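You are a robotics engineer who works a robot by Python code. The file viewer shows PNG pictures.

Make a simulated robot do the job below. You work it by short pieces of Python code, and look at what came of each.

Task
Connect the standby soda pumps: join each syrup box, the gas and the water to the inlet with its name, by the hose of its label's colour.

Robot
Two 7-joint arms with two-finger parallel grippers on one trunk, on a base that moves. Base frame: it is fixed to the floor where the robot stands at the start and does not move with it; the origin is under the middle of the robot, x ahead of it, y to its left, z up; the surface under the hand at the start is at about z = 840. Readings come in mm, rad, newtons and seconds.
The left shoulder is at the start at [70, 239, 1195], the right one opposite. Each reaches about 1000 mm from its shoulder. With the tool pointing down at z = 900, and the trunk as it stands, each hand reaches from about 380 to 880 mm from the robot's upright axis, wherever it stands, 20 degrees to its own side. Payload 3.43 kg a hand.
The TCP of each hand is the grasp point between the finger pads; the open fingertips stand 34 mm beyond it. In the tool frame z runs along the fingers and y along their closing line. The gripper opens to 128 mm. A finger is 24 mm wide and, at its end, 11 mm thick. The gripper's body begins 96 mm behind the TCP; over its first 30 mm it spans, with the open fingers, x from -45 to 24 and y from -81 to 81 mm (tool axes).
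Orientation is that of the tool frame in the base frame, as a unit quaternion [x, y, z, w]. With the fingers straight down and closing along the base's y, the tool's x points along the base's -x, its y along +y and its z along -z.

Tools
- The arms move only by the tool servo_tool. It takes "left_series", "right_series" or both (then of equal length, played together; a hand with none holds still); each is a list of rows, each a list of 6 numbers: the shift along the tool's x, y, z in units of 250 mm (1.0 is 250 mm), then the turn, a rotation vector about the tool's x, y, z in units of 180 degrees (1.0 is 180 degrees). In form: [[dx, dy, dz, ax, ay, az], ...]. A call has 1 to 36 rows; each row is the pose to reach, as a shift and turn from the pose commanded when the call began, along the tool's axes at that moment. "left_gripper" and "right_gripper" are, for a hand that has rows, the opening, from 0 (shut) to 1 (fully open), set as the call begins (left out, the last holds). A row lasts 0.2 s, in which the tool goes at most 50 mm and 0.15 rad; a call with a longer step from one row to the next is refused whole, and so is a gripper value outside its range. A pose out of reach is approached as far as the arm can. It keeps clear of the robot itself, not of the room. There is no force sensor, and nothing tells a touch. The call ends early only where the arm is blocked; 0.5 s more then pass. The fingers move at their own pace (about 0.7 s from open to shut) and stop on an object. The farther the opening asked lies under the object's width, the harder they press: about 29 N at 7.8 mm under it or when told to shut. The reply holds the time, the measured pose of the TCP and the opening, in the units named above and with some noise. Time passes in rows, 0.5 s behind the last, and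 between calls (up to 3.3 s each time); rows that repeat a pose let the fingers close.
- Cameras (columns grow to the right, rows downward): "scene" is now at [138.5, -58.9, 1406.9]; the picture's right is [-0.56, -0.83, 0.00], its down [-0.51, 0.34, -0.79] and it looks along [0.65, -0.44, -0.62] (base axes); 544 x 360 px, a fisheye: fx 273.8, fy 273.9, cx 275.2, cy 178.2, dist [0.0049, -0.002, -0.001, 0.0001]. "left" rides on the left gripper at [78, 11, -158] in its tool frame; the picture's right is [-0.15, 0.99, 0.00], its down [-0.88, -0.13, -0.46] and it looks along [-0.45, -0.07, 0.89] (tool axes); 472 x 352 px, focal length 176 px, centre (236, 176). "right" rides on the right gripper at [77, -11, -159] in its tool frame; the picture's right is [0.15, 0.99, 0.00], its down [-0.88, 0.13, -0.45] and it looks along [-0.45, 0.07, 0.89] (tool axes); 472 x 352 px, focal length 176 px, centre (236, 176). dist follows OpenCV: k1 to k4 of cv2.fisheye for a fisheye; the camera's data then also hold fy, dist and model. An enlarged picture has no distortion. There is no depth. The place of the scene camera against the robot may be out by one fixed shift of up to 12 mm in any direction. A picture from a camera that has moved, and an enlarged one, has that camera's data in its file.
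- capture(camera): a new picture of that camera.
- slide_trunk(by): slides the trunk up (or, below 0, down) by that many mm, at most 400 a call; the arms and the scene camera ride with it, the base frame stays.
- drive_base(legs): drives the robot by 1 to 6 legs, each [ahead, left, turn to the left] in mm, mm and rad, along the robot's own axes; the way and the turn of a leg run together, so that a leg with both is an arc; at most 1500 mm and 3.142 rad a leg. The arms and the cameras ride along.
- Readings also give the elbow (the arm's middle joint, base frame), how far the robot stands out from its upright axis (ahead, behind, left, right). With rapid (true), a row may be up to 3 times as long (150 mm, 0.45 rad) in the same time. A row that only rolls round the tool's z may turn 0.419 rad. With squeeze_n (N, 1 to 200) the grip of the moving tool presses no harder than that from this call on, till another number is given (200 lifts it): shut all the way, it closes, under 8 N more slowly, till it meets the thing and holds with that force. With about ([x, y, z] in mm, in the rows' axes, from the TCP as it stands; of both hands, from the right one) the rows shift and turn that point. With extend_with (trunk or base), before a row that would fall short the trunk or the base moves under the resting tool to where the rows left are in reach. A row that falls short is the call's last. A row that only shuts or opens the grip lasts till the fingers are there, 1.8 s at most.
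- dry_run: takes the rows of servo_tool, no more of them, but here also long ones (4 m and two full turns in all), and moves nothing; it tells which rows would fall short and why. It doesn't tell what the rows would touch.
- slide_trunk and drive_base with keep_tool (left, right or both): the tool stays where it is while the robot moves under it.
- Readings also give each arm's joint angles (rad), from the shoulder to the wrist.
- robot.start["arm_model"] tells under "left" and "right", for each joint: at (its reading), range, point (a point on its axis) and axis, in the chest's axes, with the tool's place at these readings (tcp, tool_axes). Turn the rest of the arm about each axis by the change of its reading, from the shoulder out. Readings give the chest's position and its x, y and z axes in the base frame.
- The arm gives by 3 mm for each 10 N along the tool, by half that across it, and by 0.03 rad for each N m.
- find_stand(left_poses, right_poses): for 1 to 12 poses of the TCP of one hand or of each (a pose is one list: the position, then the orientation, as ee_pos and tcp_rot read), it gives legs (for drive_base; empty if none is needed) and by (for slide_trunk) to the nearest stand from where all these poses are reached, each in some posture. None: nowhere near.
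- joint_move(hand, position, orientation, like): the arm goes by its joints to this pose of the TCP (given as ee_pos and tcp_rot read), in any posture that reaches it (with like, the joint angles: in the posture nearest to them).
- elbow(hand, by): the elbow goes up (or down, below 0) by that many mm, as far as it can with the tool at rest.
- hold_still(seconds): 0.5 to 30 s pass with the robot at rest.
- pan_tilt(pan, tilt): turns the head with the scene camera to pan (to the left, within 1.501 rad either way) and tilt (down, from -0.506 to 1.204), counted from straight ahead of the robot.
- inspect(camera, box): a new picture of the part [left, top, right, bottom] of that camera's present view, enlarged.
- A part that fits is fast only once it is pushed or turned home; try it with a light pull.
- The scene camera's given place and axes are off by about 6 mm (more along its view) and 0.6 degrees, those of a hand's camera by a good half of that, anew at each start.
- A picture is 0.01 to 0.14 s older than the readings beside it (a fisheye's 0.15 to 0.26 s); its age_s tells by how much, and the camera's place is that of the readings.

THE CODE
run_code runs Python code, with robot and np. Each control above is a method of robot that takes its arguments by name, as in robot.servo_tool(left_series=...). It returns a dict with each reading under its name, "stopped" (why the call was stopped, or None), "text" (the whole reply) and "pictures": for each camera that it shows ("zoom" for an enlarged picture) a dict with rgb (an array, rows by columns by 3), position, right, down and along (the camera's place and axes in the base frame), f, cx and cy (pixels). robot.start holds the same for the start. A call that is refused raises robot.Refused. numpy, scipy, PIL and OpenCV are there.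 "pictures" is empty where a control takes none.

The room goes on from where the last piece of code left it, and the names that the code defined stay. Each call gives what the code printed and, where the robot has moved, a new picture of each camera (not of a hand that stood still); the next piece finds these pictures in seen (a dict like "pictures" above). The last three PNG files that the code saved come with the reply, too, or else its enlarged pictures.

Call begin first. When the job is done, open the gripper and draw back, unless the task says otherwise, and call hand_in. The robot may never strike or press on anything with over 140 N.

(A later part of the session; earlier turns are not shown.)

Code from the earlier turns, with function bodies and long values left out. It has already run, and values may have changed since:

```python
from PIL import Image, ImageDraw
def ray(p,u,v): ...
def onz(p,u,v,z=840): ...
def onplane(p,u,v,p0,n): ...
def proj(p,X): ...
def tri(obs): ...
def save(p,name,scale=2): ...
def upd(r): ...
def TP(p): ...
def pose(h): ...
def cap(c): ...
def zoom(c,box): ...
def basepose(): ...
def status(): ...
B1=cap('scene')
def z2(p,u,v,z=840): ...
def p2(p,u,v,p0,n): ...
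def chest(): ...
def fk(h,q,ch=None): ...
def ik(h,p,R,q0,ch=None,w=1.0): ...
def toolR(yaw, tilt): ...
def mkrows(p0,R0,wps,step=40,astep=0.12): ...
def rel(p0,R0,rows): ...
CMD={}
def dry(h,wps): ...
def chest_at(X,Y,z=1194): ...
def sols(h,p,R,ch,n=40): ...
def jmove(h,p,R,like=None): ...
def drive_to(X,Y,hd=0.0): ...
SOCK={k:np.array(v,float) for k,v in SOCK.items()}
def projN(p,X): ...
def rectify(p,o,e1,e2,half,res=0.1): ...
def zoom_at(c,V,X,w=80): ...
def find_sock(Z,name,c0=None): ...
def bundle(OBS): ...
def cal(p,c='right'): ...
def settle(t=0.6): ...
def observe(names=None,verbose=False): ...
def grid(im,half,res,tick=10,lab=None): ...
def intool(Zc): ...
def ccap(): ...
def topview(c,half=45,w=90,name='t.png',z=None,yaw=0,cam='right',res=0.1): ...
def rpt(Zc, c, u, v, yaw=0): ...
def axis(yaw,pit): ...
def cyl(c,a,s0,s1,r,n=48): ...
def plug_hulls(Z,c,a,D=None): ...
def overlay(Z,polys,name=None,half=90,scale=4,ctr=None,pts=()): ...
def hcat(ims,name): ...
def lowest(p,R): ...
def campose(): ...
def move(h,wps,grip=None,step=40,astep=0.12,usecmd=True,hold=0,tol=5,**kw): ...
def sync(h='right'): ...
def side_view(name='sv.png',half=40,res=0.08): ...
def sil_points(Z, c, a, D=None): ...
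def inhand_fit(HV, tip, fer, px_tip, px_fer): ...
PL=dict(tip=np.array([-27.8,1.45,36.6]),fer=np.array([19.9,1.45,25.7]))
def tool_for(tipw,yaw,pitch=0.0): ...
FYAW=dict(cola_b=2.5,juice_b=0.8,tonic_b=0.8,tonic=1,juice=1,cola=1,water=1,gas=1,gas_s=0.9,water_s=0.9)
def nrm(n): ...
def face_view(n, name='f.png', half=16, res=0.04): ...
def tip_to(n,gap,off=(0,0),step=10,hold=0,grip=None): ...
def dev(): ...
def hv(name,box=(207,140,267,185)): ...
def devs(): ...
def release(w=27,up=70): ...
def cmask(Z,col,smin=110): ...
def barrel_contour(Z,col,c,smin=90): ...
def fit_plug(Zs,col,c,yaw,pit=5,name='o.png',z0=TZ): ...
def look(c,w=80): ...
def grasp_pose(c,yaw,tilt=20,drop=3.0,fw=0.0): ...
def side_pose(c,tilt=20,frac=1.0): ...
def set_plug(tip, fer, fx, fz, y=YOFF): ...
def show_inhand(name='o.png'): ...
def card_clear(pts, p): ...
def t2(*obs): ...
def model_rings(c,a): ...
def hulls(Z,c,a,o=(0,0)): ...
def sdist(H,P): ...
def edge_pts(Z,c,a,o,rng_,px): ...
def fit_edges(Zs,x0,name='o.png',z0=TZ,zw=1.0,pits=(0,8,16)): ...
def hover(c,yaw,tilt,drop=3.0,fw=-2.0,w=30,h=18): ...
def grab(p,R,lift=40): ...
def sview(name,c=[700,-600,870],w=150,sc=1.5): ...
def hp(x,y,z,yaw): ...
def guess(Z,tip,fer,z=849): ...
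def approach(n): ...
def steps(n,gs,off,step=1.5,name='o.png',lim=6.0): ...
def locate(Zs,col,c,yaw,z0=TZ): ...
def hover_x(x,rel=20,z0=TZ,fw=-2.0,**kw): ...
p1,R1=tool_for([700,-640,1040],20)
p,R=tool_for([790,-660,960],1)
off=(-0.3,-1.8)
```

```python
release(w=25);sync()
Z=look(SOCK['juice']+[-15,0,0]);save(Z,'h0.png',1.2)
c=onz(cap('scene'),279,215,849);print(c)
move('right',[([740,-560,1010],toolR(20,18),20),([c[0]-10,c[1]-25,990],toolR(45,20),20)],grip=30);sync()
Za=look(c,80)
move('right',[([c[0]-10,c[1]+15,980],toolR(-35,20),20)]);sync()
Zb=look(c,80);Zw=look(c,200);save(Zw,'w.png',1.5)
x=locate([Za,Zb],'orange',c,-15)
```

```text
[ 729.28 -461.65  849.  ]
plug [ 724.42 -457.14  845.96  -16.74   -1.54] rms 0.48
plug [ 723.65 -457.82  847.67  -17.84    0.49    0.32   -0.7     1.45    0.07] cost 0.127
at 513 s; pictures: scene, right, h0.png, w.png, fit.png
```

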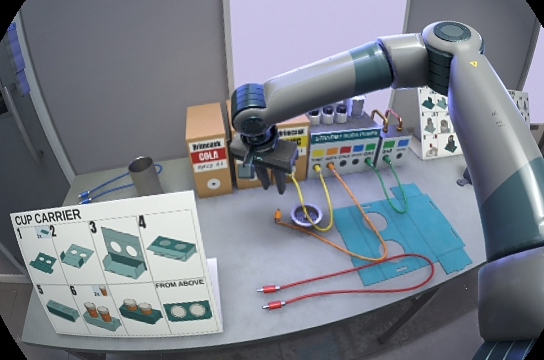

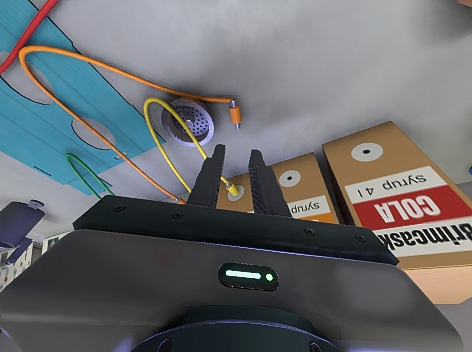

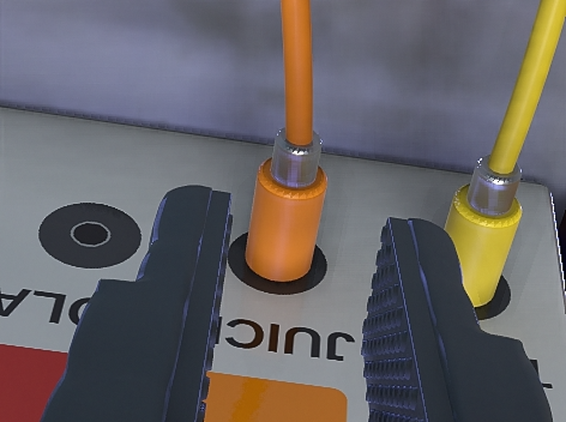

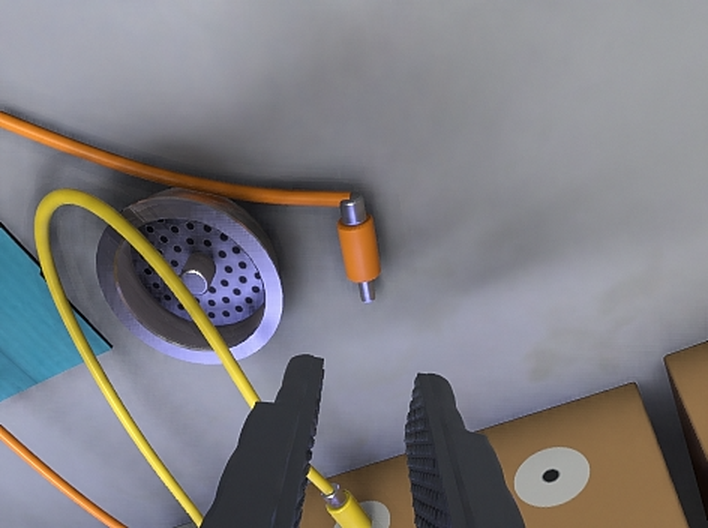

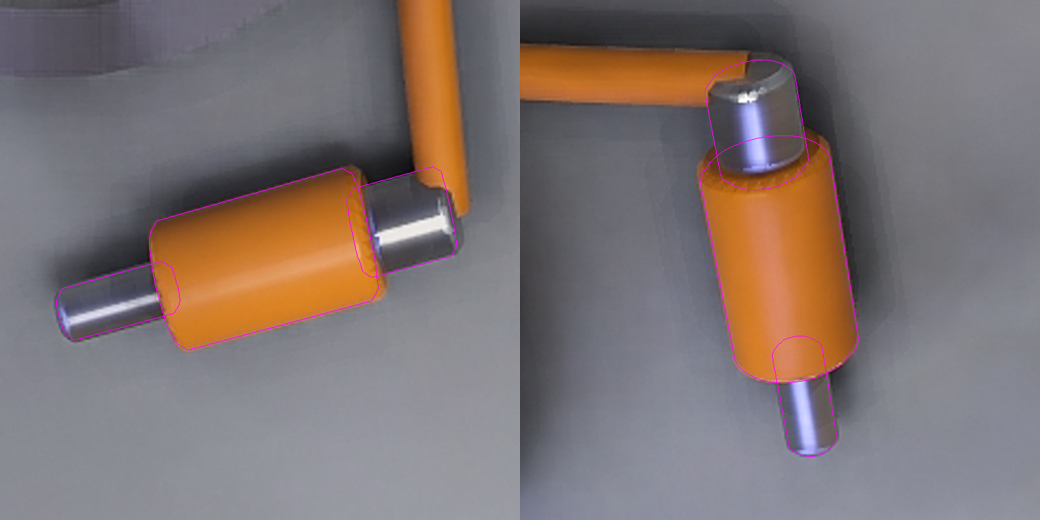

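```python
p,R=hover_x(x,rel=20)
```

```text
lowest 841.0
dev [ 0.09 -0.46  0.21]
at 517 s; pictures: scene, right, t.png
```

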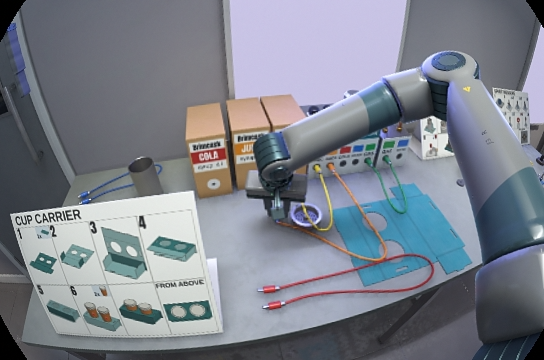

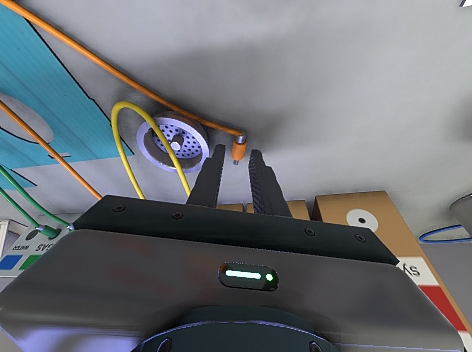

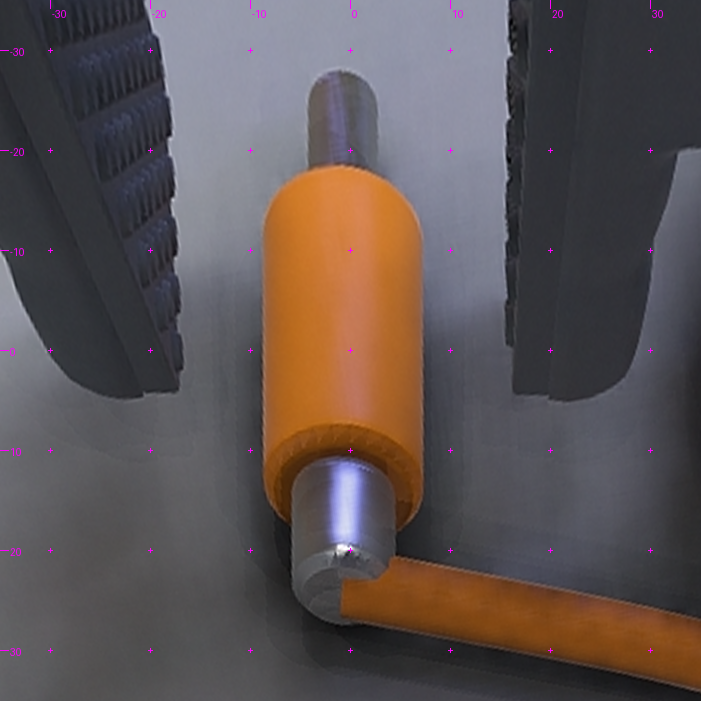

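```python
grab(p+[-0.5,0,0],R,8)
pc,Rc=CMD['right']
move('right',[(pc+[-50,30,0],Rc,6),(pc+[-65,35,70],Rc,10)]);sview('s1.png',[650,-560,850],150,1.2)
p,R=side_pose([620,-440,1080]);wp=[(p,R,15)]
print(dry('right',wp))
move('right',wp,astep=0.08)
SV,I=side_view();print(SV['position'])
```

```text
dev [ 0.09 -0.46  0.21] [-0.26  0.51 -0.57]
width 14.5
every row is in reach
[ -2.28 500.78  29.3 ]
at 530 s; pictures: scene, right, h1.png, s1.png, sv.png
```

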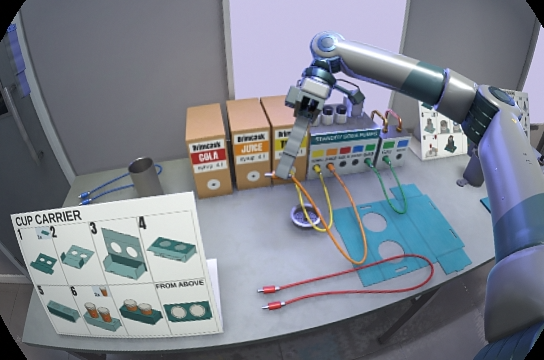

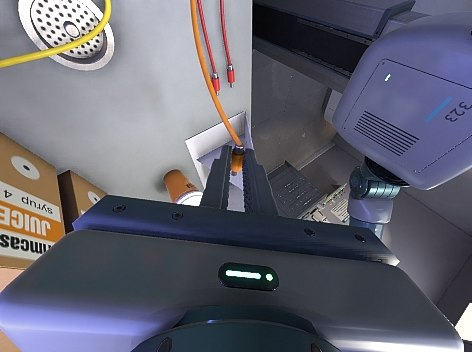

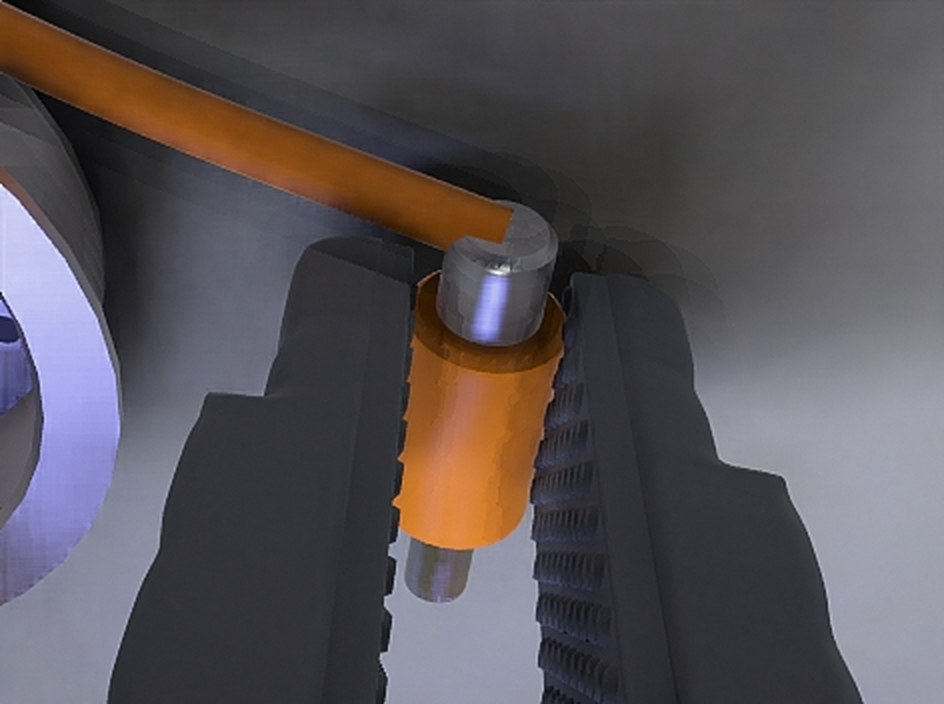

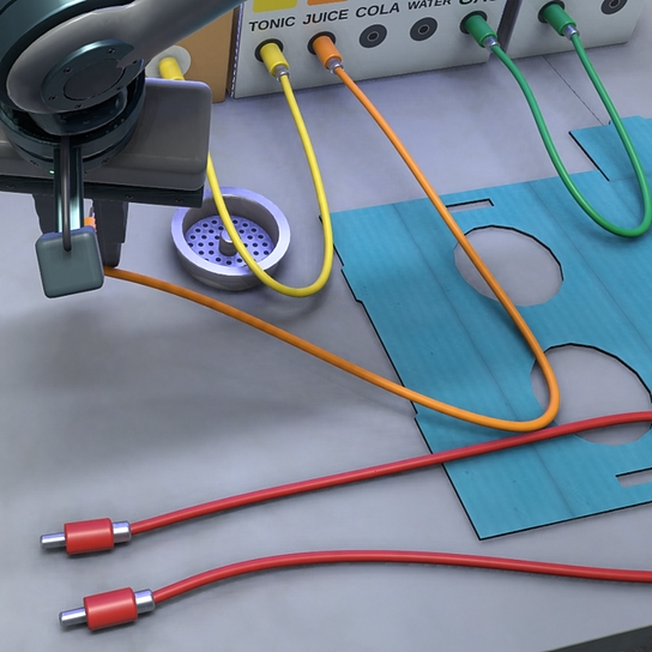

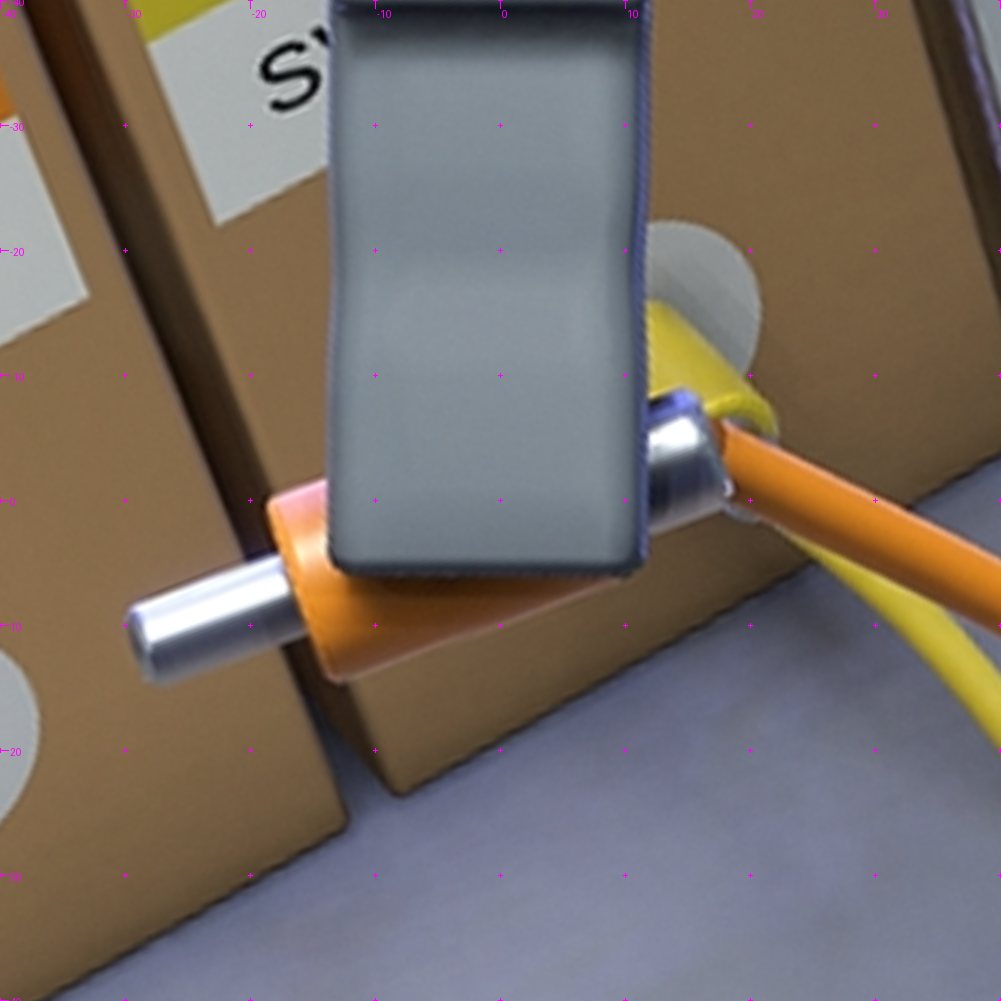

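```python
set_plug((-28.9,11.8),(17.2,-4.5),-1.0,6.2)
p1,R1=tool_for([760,-400,1040],10);p,R=tool_for([815,-412,1000],0.8)
move('right',[(p1,R1,15),(p,R,12)],astep=0.08)
approach('juice_b')
sview('s1.png',[680,-560,850],170,1.3)
```

```text
len 48.896830163109755 tilt 19.472533848804918 {'tip': array([-27.9 ,   1.45,  39.7 ]), 'fer': array([18.2 ,  1.45, 23.4 ])}
face ahead of finger corner 3.390665453056318
tip rel: gap 18.00 right 0.00 down 0.00
dev [0.55 0.18 0.28]
at 542 s; pictures: scene, right, o.png, s1.png
```

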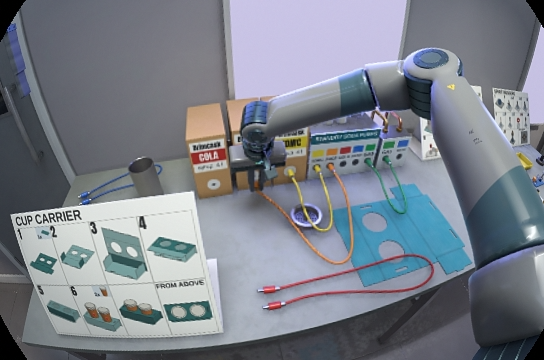

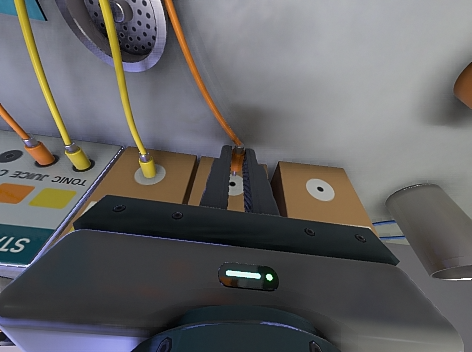

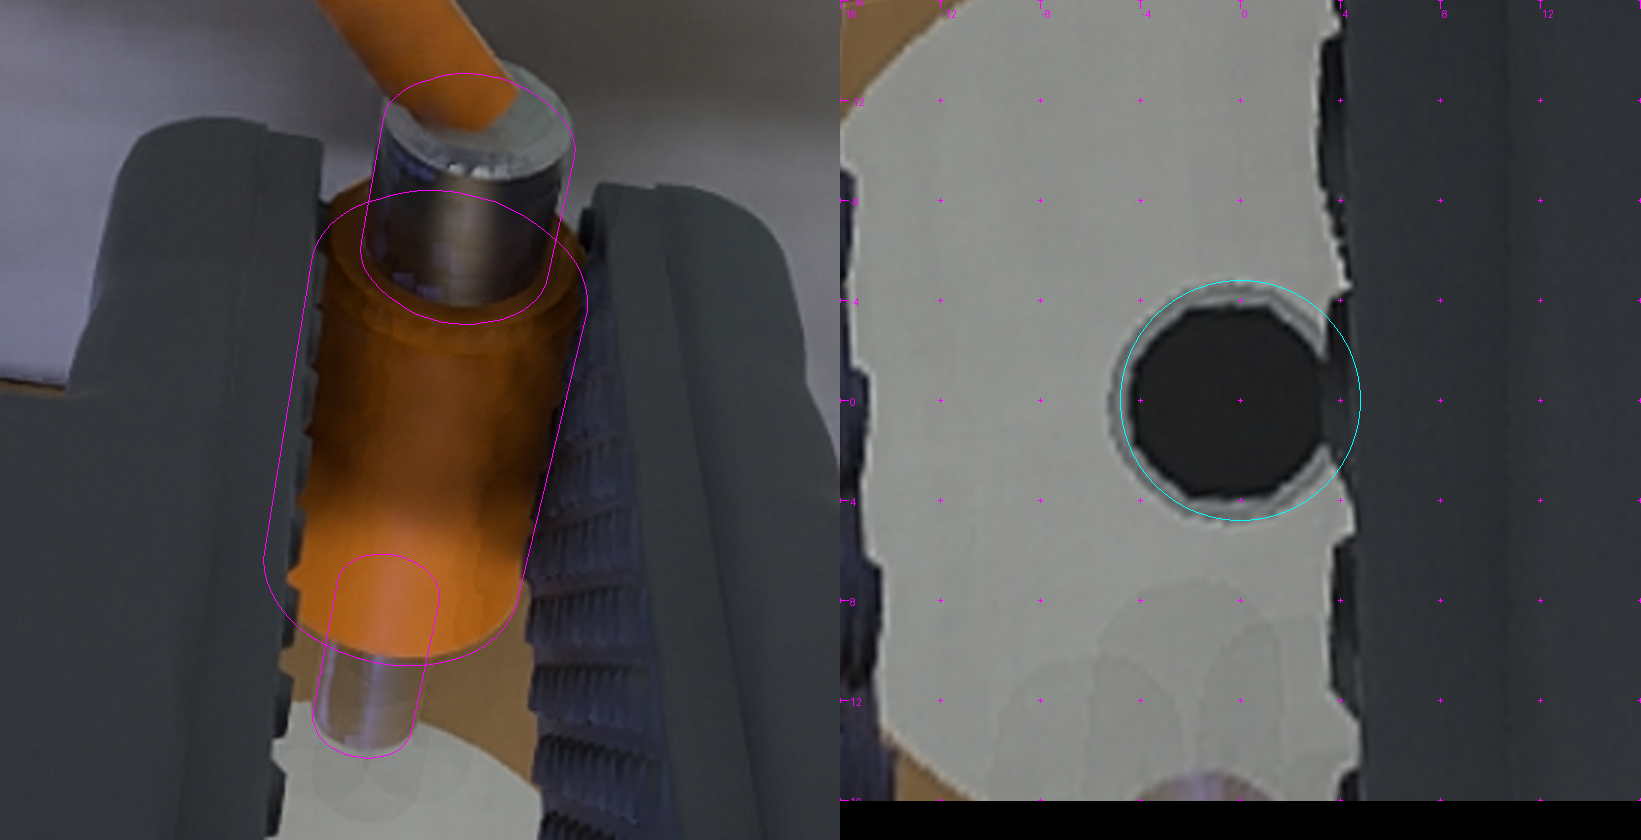

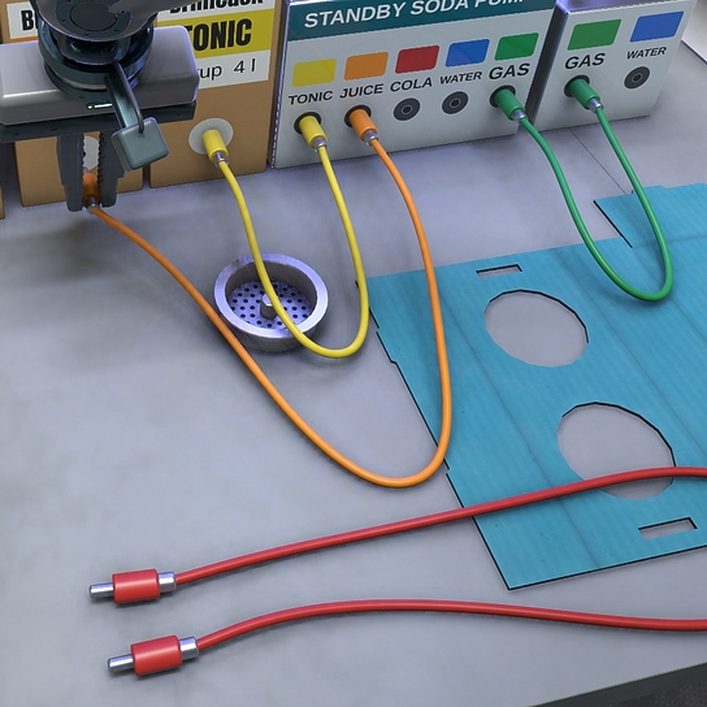

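```python
off=(-0.5,-0.8)
steps('juice_b',[2,-2,-5],off)
```

```text
2 dev [1.48 0.53 0.5 ] depth -0.5 14.5
-2 dev [ 0.72 -1.05  0.73] depth 2.7 14.5
-5 dev [-1.32 -0.48  0.89] depth 3.7 14.5
at 546 s; pictures: scene, right, o.png
```

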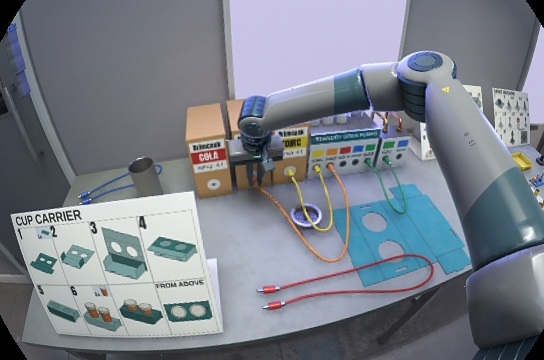

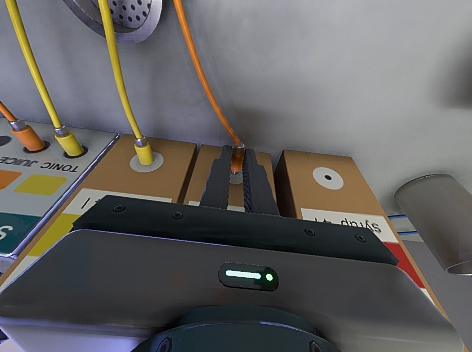

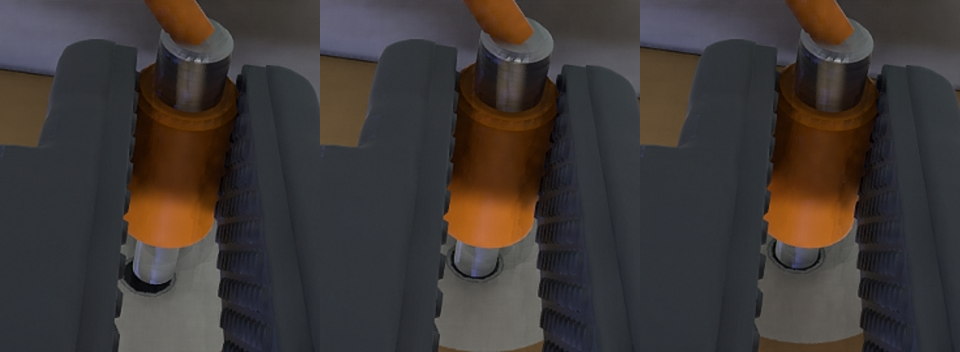

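```python
off=(0.0,-1.2)
steps('juice_b',[-8,-11,-13.5,-16,-18,-11.6,-13.5],off,step=1.2,name='o2.png')
```

```text
-8 dev [-1.72 -0.58  0.32] depth 6.3 14.5
-11 dev [-3.46 -0.55  0.97] depth 7.5 14.5
-13.5 dev [-4.74  0.15  0.02] depth 8.8 14.5
-16 dev [-2.67 -0.42  1.04] depth 13.3 14.5
OFF by [-5.25 -0.55  1.64] 0.58
-18 dev [-4.53 -0.45  1.07] depth 13.5 14.5
-11.6 dev [ 1.03 -1.09  1.1 ] depth 12.6 14.5
-13.5 dev [-0.51 -0.71  0.64] depth 13.0 14.5
at 557 s; pictures: scene, right
```

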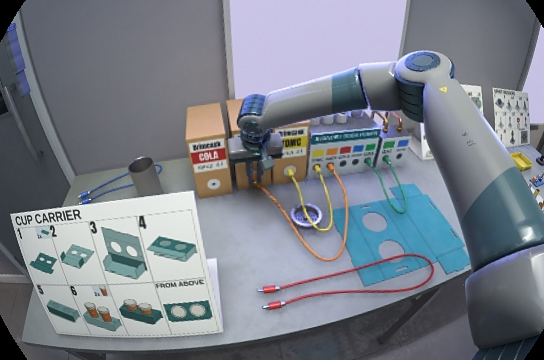

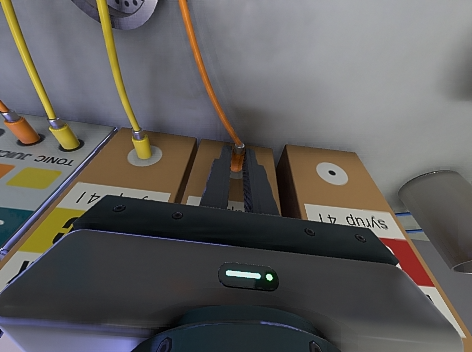

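```python
release();sync()
Z=look(SOCK['juice_b']+[-15,0,0]);save(Z,'h0.png',1.2)
obs=[];views=[]
for p_,yaw,tilt in [([780,-360,1000],0,15),([770,-400,950],35,25),([790,-310,945],0,20),([770,-320,1040],10,5)]:
    move('right',[(p_,toolR(yaw,tilt),15)],grip=80);sync()
    Z=look(SOCK['cola_b']);X,rms,rad,im=find_sock(Z,'cola_b');print(X,rms,rad)
    if X is not None and rms<0.35: obs.append((Z,*projN(Z,X)))
    views.append(Image.fromarray(Z['rgb']))
    if yaw==0 and tilt==20: Zf=look(SOCK['cola_b']+[0,0,-30],140)
print(tri(obs));hcat(views,'o.png');save(Zf,'w.png',2)
```

```text
[ 842.   -293.83  888.72] 1.121642761915791 19.462922246638943
[ 842.   -293.25  889.35] 0.4385783655716224 19.63558939908807
[ 842.   -293.75  888.66] 0.32868918656725493 19.18656981263341
[ 842.   -293.22  890.71] 0.5936476168808213 19.125727648419367
(array([ 631.6 , -322.41, 1103.11]), array([0.]))
at 570 s; pictures: scene, right, h0.png, o.png, w.png
```

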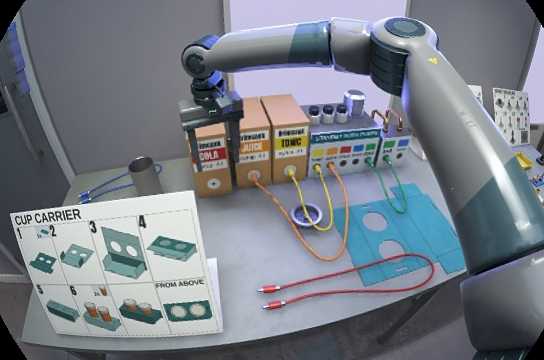

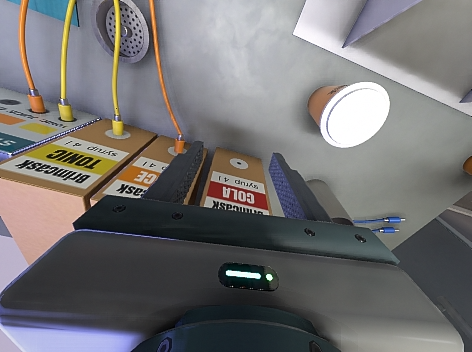

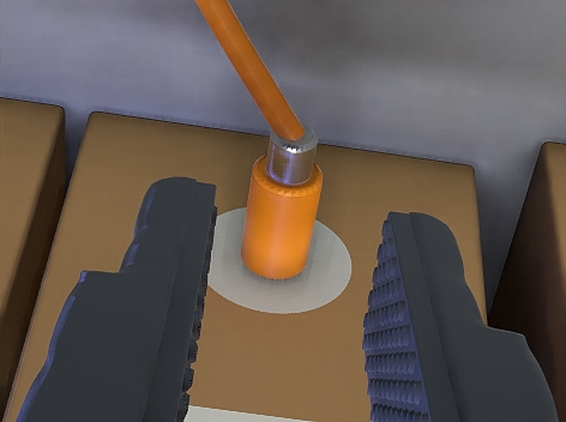

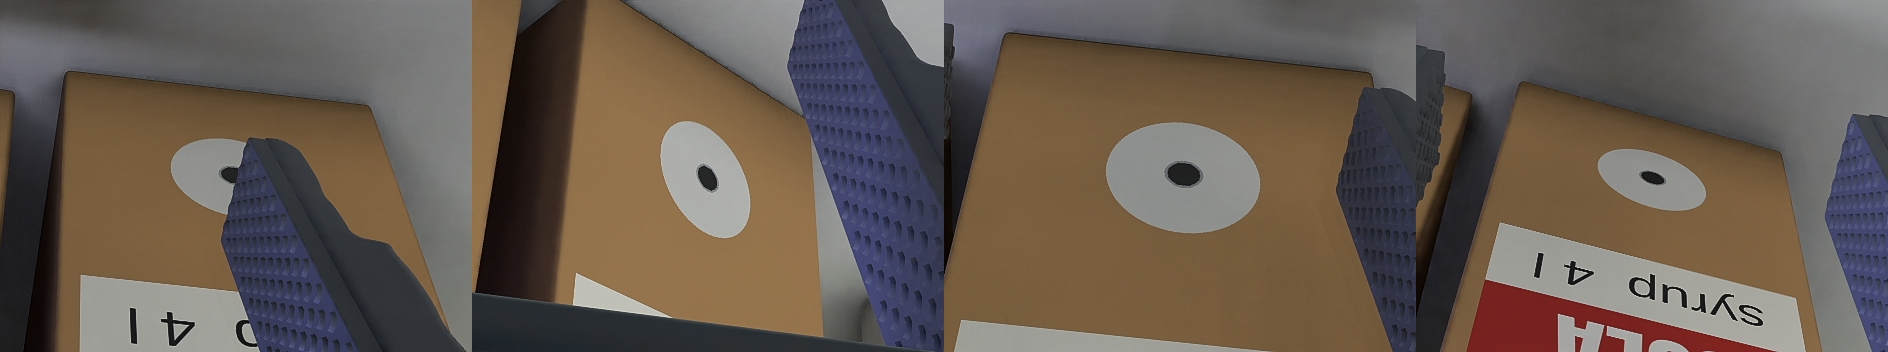

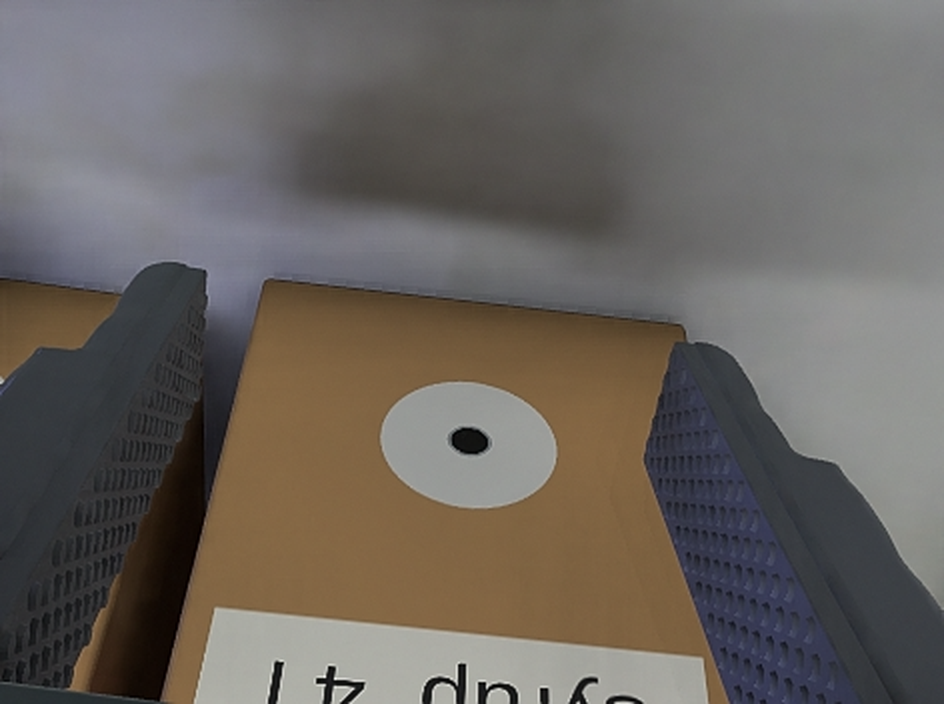

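```python
a_=z2(Zf,268,279,840.5);b_=z2(Zf,682,324,840.5);d=b_-a_;print(a_,b_,np.degrees(np.arctan2(-d[0],d[1])))
FYAW['cola_b']=float(np.degrees(np.arctan2(-d[0],d[1])));SOCK['cola_b']=np.array([842.1,-293.6,889.1])
c=np.array([511,-397,849.])
move('right',[([720,-430,1040],toolR(10,8),20),([560,-450,1000],toolR(30,8),20)],grip=30);sync()
Za=look(c,80)
move('right',[([515,-420,980],toolR(90,20),20)]);sync()
Zb=look(c,80)
x=locate([Za,Zb],'red',c,90);status()
```

```text
[ 844.09 -344.49  840.5 ] [ 839.   -243.37  840.5 ] 2.8819417064965904
plug [ 511.93 -397.47  856.67   89.27   70.87] rms 0.41
plug [ 512.61 -395.82  848.82   86.76    5.49    0.07    0.54    1.19    1.22] cost 0.127
left [ 654.23   72.33 1342.8 ] x [-1.0, 0.013, -0.0] z [0.0, -0.002, -1.0] w 127.9 q [2.484, 0.812, -1.988, 1.347, -1.037, 1.967, -2.634] elb [ 370.73  201.09 1431.  ]
right [ 514.3  -419.24  978.2 ] x [-0.003, -0.938, -0.345] z [-0.003, 0.346, -0.938] w 29.9 q [1.843, 0.724, -1.859, 2.381, 1.62, -0.998, 0.051] elb [ 492.61 -832.68 1275.7 ]
base [91.372, -331.589, -0.003] chest z 1191.5 t 577.8
at 578 s; pictures: scene, right, fit.png
```

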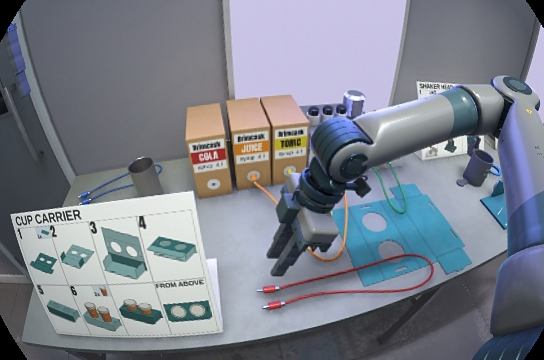

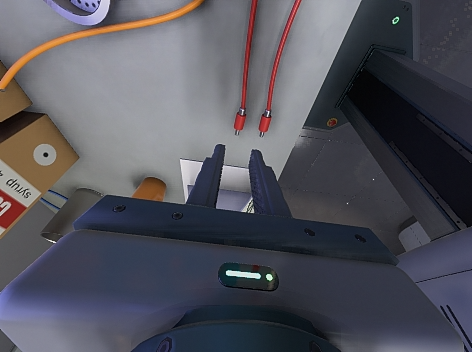

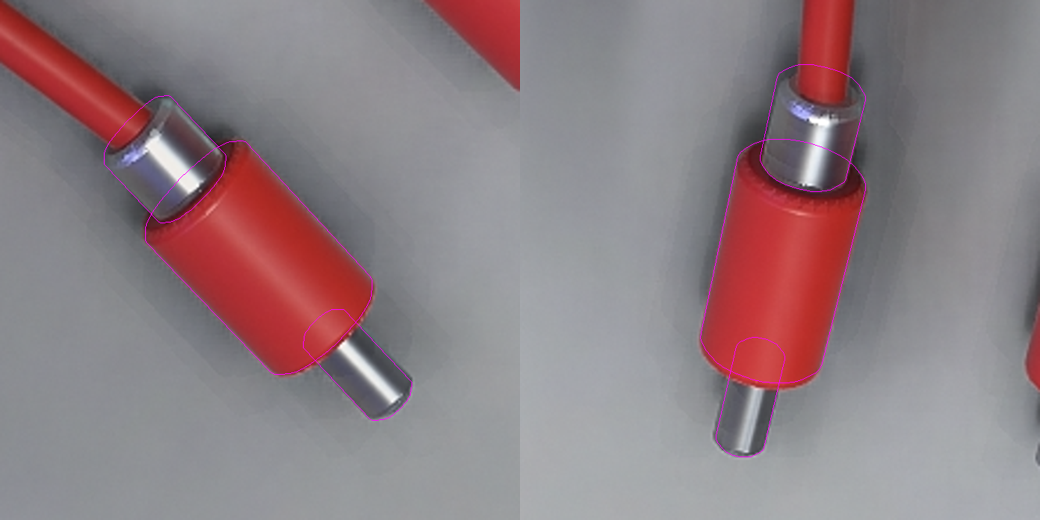

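```python
x[4]=0.5;x[2]=848.2
p,R=hover_x(x,rel=20,w=28);status()
```

```text
lowest 841.0
dev [-0.49 -0.77 -0.89]
left [ 654.23   72.33 1342.8 ] x [-1.0, 0.013, -0.0] z [0.0, -0.002, -1.0] w 127.9 q [2.485, 0.805, -1.986, 1.335, -1.035, 1.976, -2.639] elb [ 371.08  195.54 1430.6 ]
right [ 511.86 -410.05  893.3 ] x [-0.059, -0.934, -0.352] z [0.018, 0.351, -0.936] w 28.4 q [1.681, 0.684, -1.948, 2.374, 1.33, -0.942, 0.211] elb [ 507.94 -816.68 1214.7 ]
base [91.372, -331.589, -0.003] chest z 1185.5 t 581.7
at 582 s; pictures: scene, right, t.png
```

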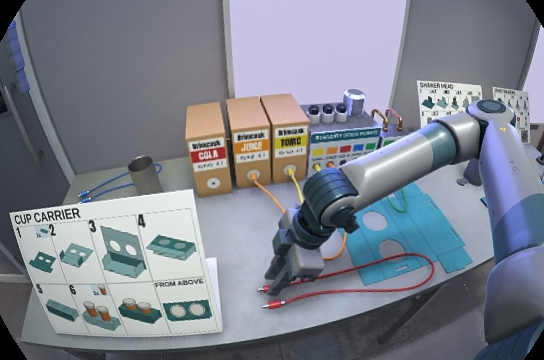

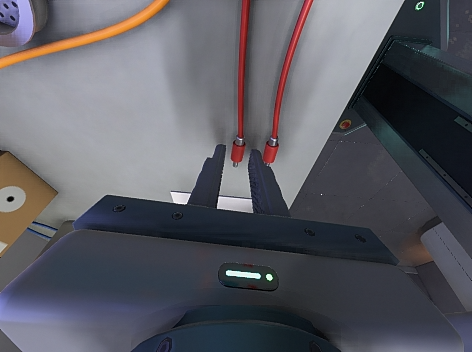

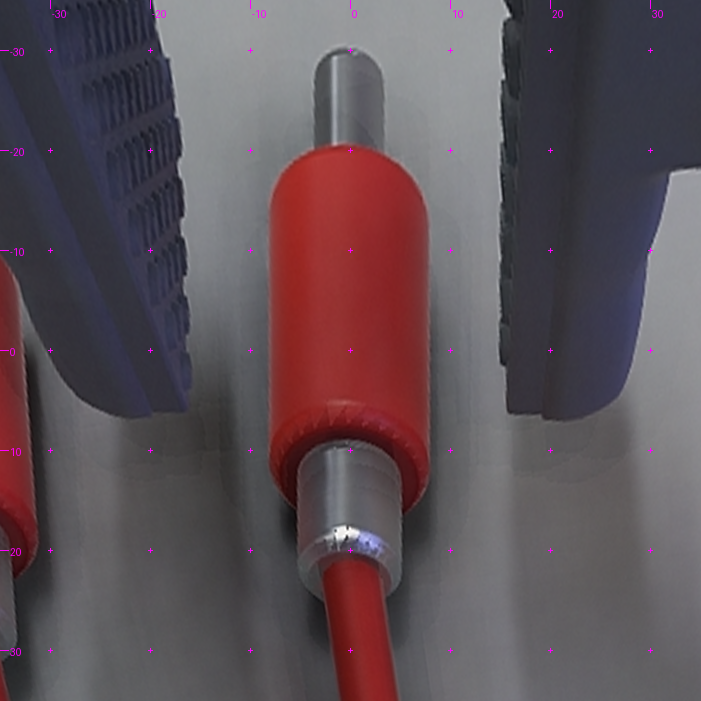

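```python
grab(p+[0,1.5,0],R,60)
pc,Rc=CMD['right']
p,R=side_pose([590,-480,1070]);wp=[(pc+[15,-25,60],Rc,15),(p,R,15)]
print(dry('right',wp))
move('right',wp,astep=0.08)
SV,I=side_view();print(SV['position'])
```

```text
dev [-0.49 -0.77 -0.89] [ 0.43 -1.53 -0.48]
width 14.4
every row is in reach
[ -1.95 494.96  32.46]
at 592 s; pictures: scene, right, h1.png, sv.png
```

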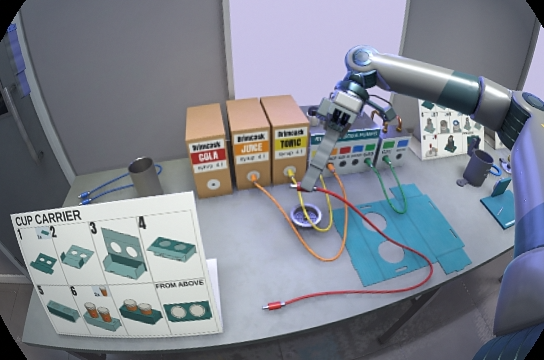

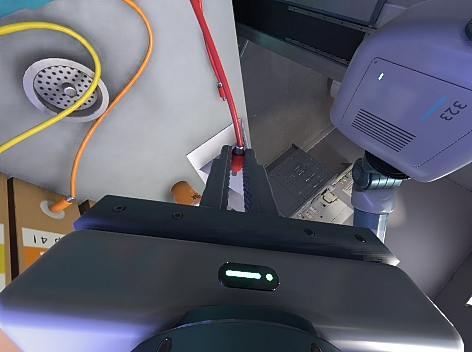

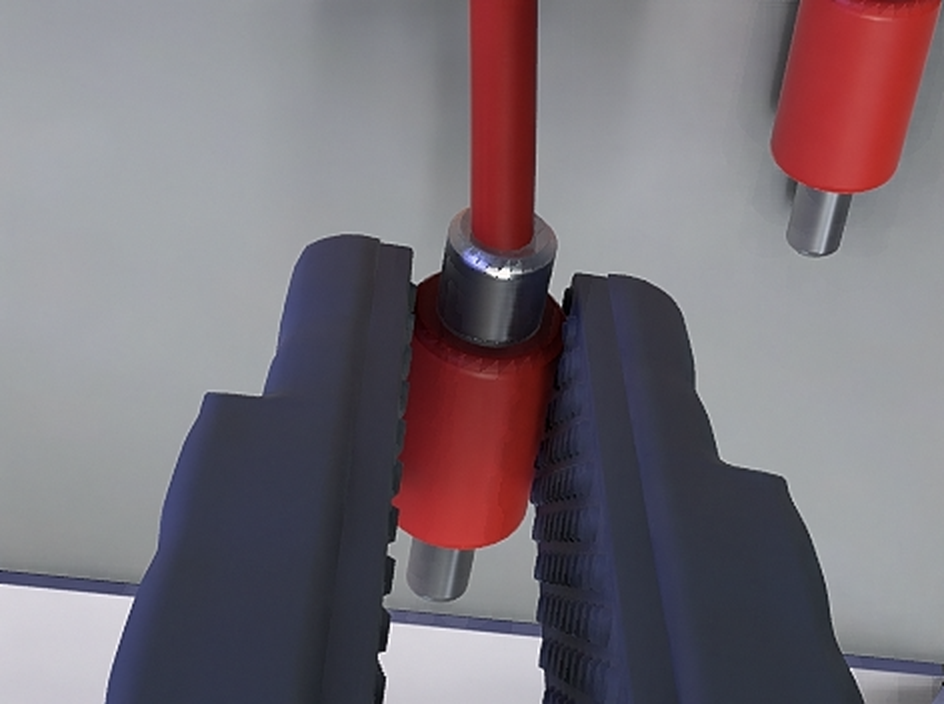

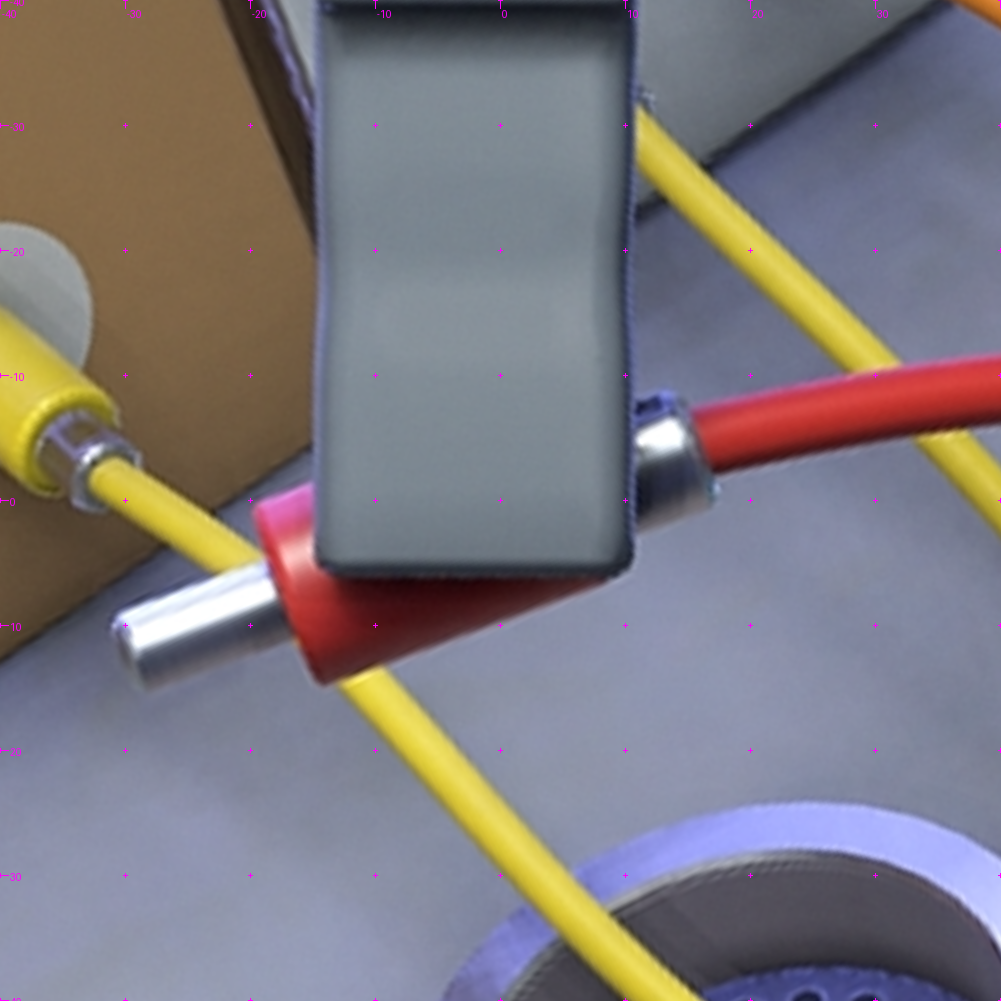

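```python
set_plug((-29.9,12.2),(16.0,-4.3),-2.05,6.3);PL['tip'][1]=1.8
p1,R1=tool_for([730,-600,1090],35);p,R=tool_for([810,-697,1020],1)
move('right',[(p1,R1,12),(p,R,12)],astep=0.07);sview('s0.png',[600,-640,850],220,1.3)
approach('cola')
sview('s1.png',[600,-640,850],220,1.3)
```

```text
len 48.775608658426805 tilt 19.772350532571416 {'tip': array([-27.85,   1.45,  40.  ]), 'fer': array([18.05,  1.45, 23.5 ])}
face ahead of finger corner 3.4452524065469667
tip rel: gap 18.00 right -0.00 down 0.00
dev [ 1.18 -0.65  0.58]
at 604 s; pictures: scene, right, s0.png, o.png, s1.png
```

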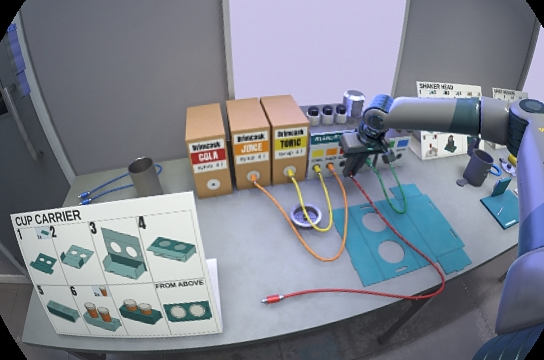

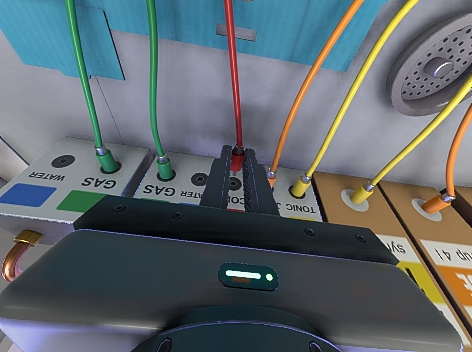

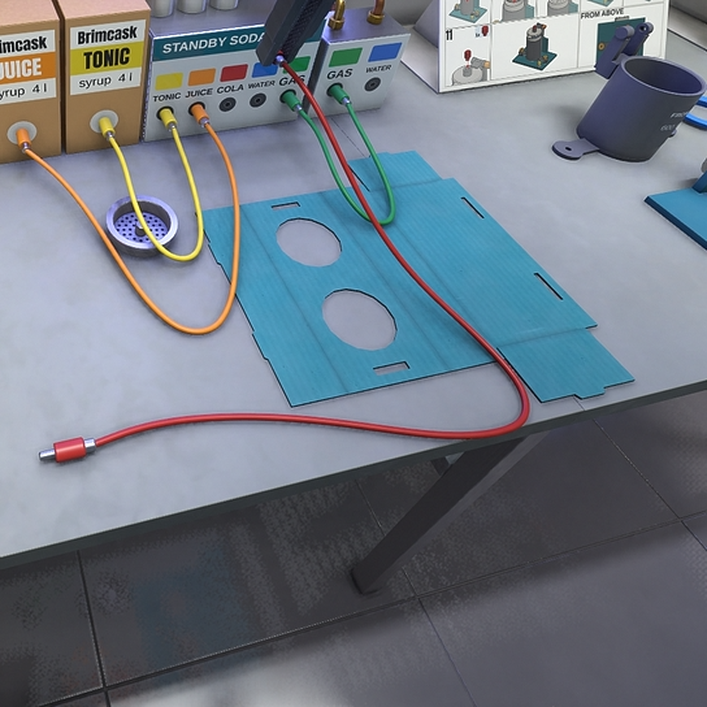

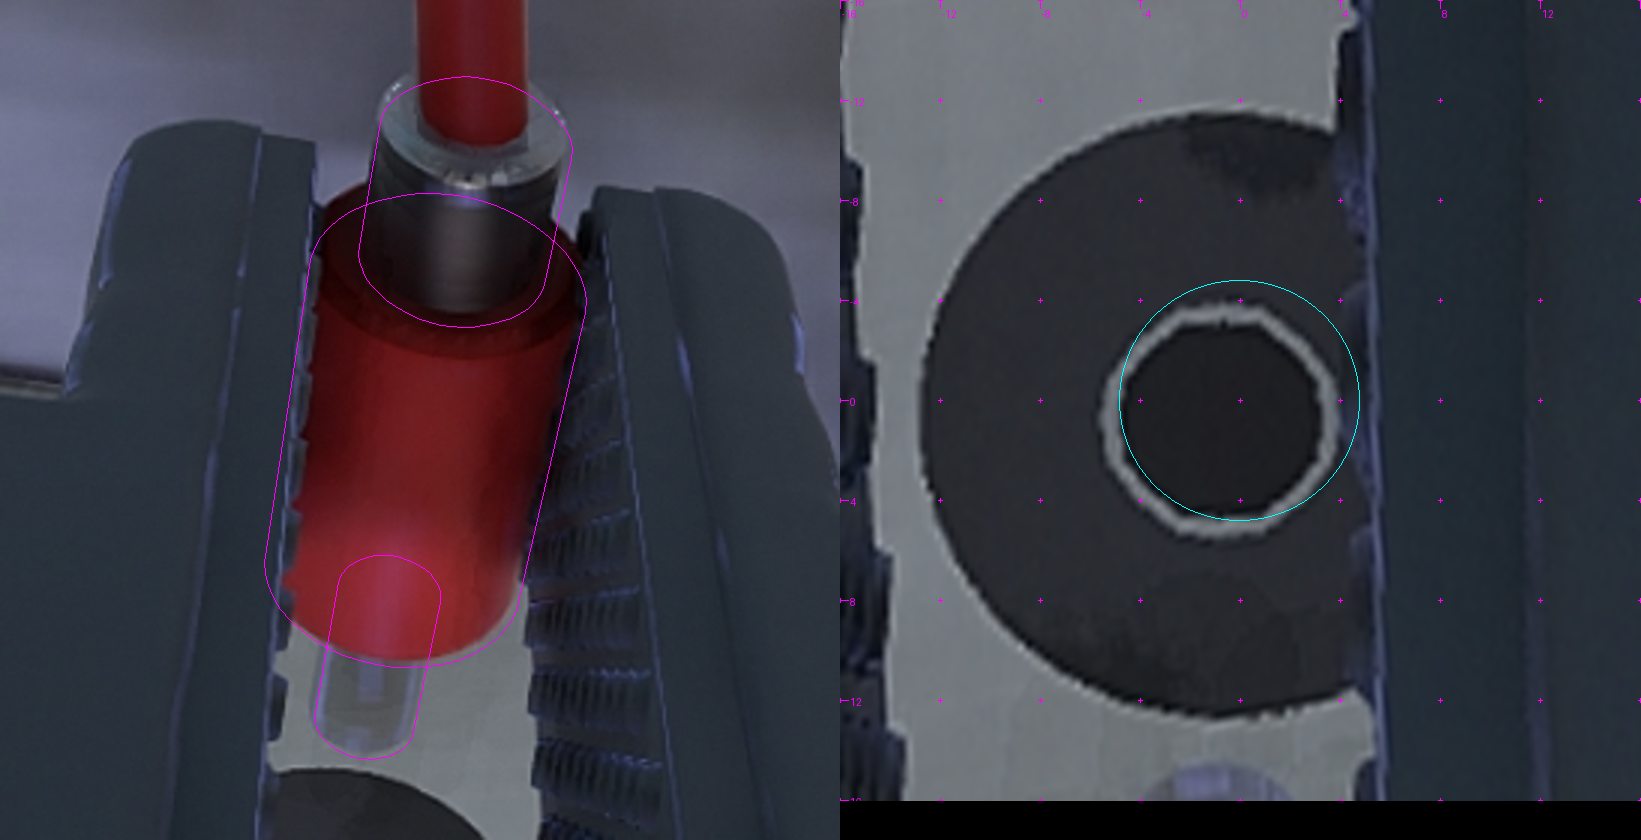

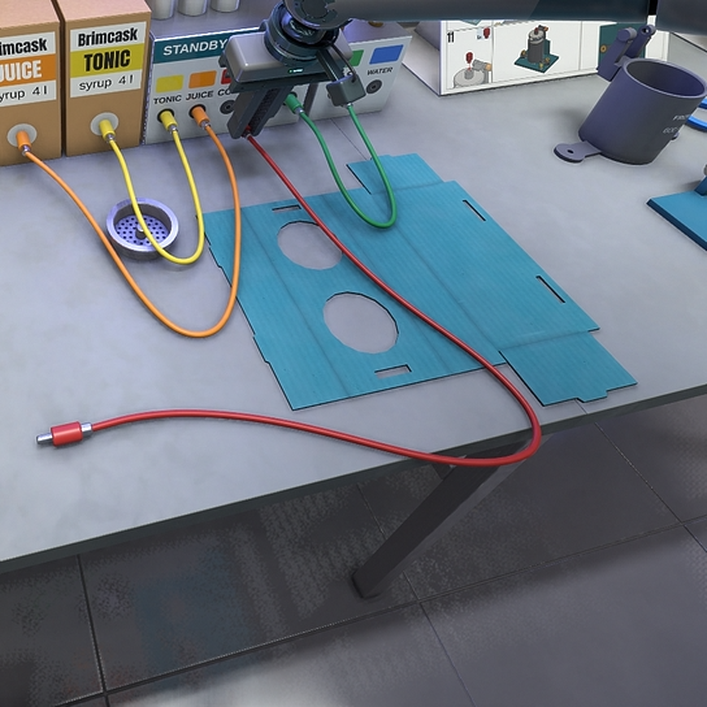

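```python
off=(-1.0,0.0)
steps('cola',[2,-2,-5],off)
print('start',[onz(B1,u/2,v/2,841).round() for u,v in [(605,397),(618,546),(877,556),(806,376)]])
Zc=zoom_at('scene',cap('scene'),[600,-760,840],170);save(Zc,'c.png',2)
```

```text
2 dev [ 1.44  1.07 -1.15] depth -0.6 14.4
-2 dev [-1.34 -0.07 -0.24] depth 0.7 14.4
-5 dev [-3.65 -0.02  1.25] depth 1.4 14.4
start [array([ 726., -605.,  841.]), array([ 477., -604.,  841.]), array([ 432., -936.,  841.]), array([ 769., -942.,  841.])]
at 609 s; pictures: scene, right, o.png, c.png
```

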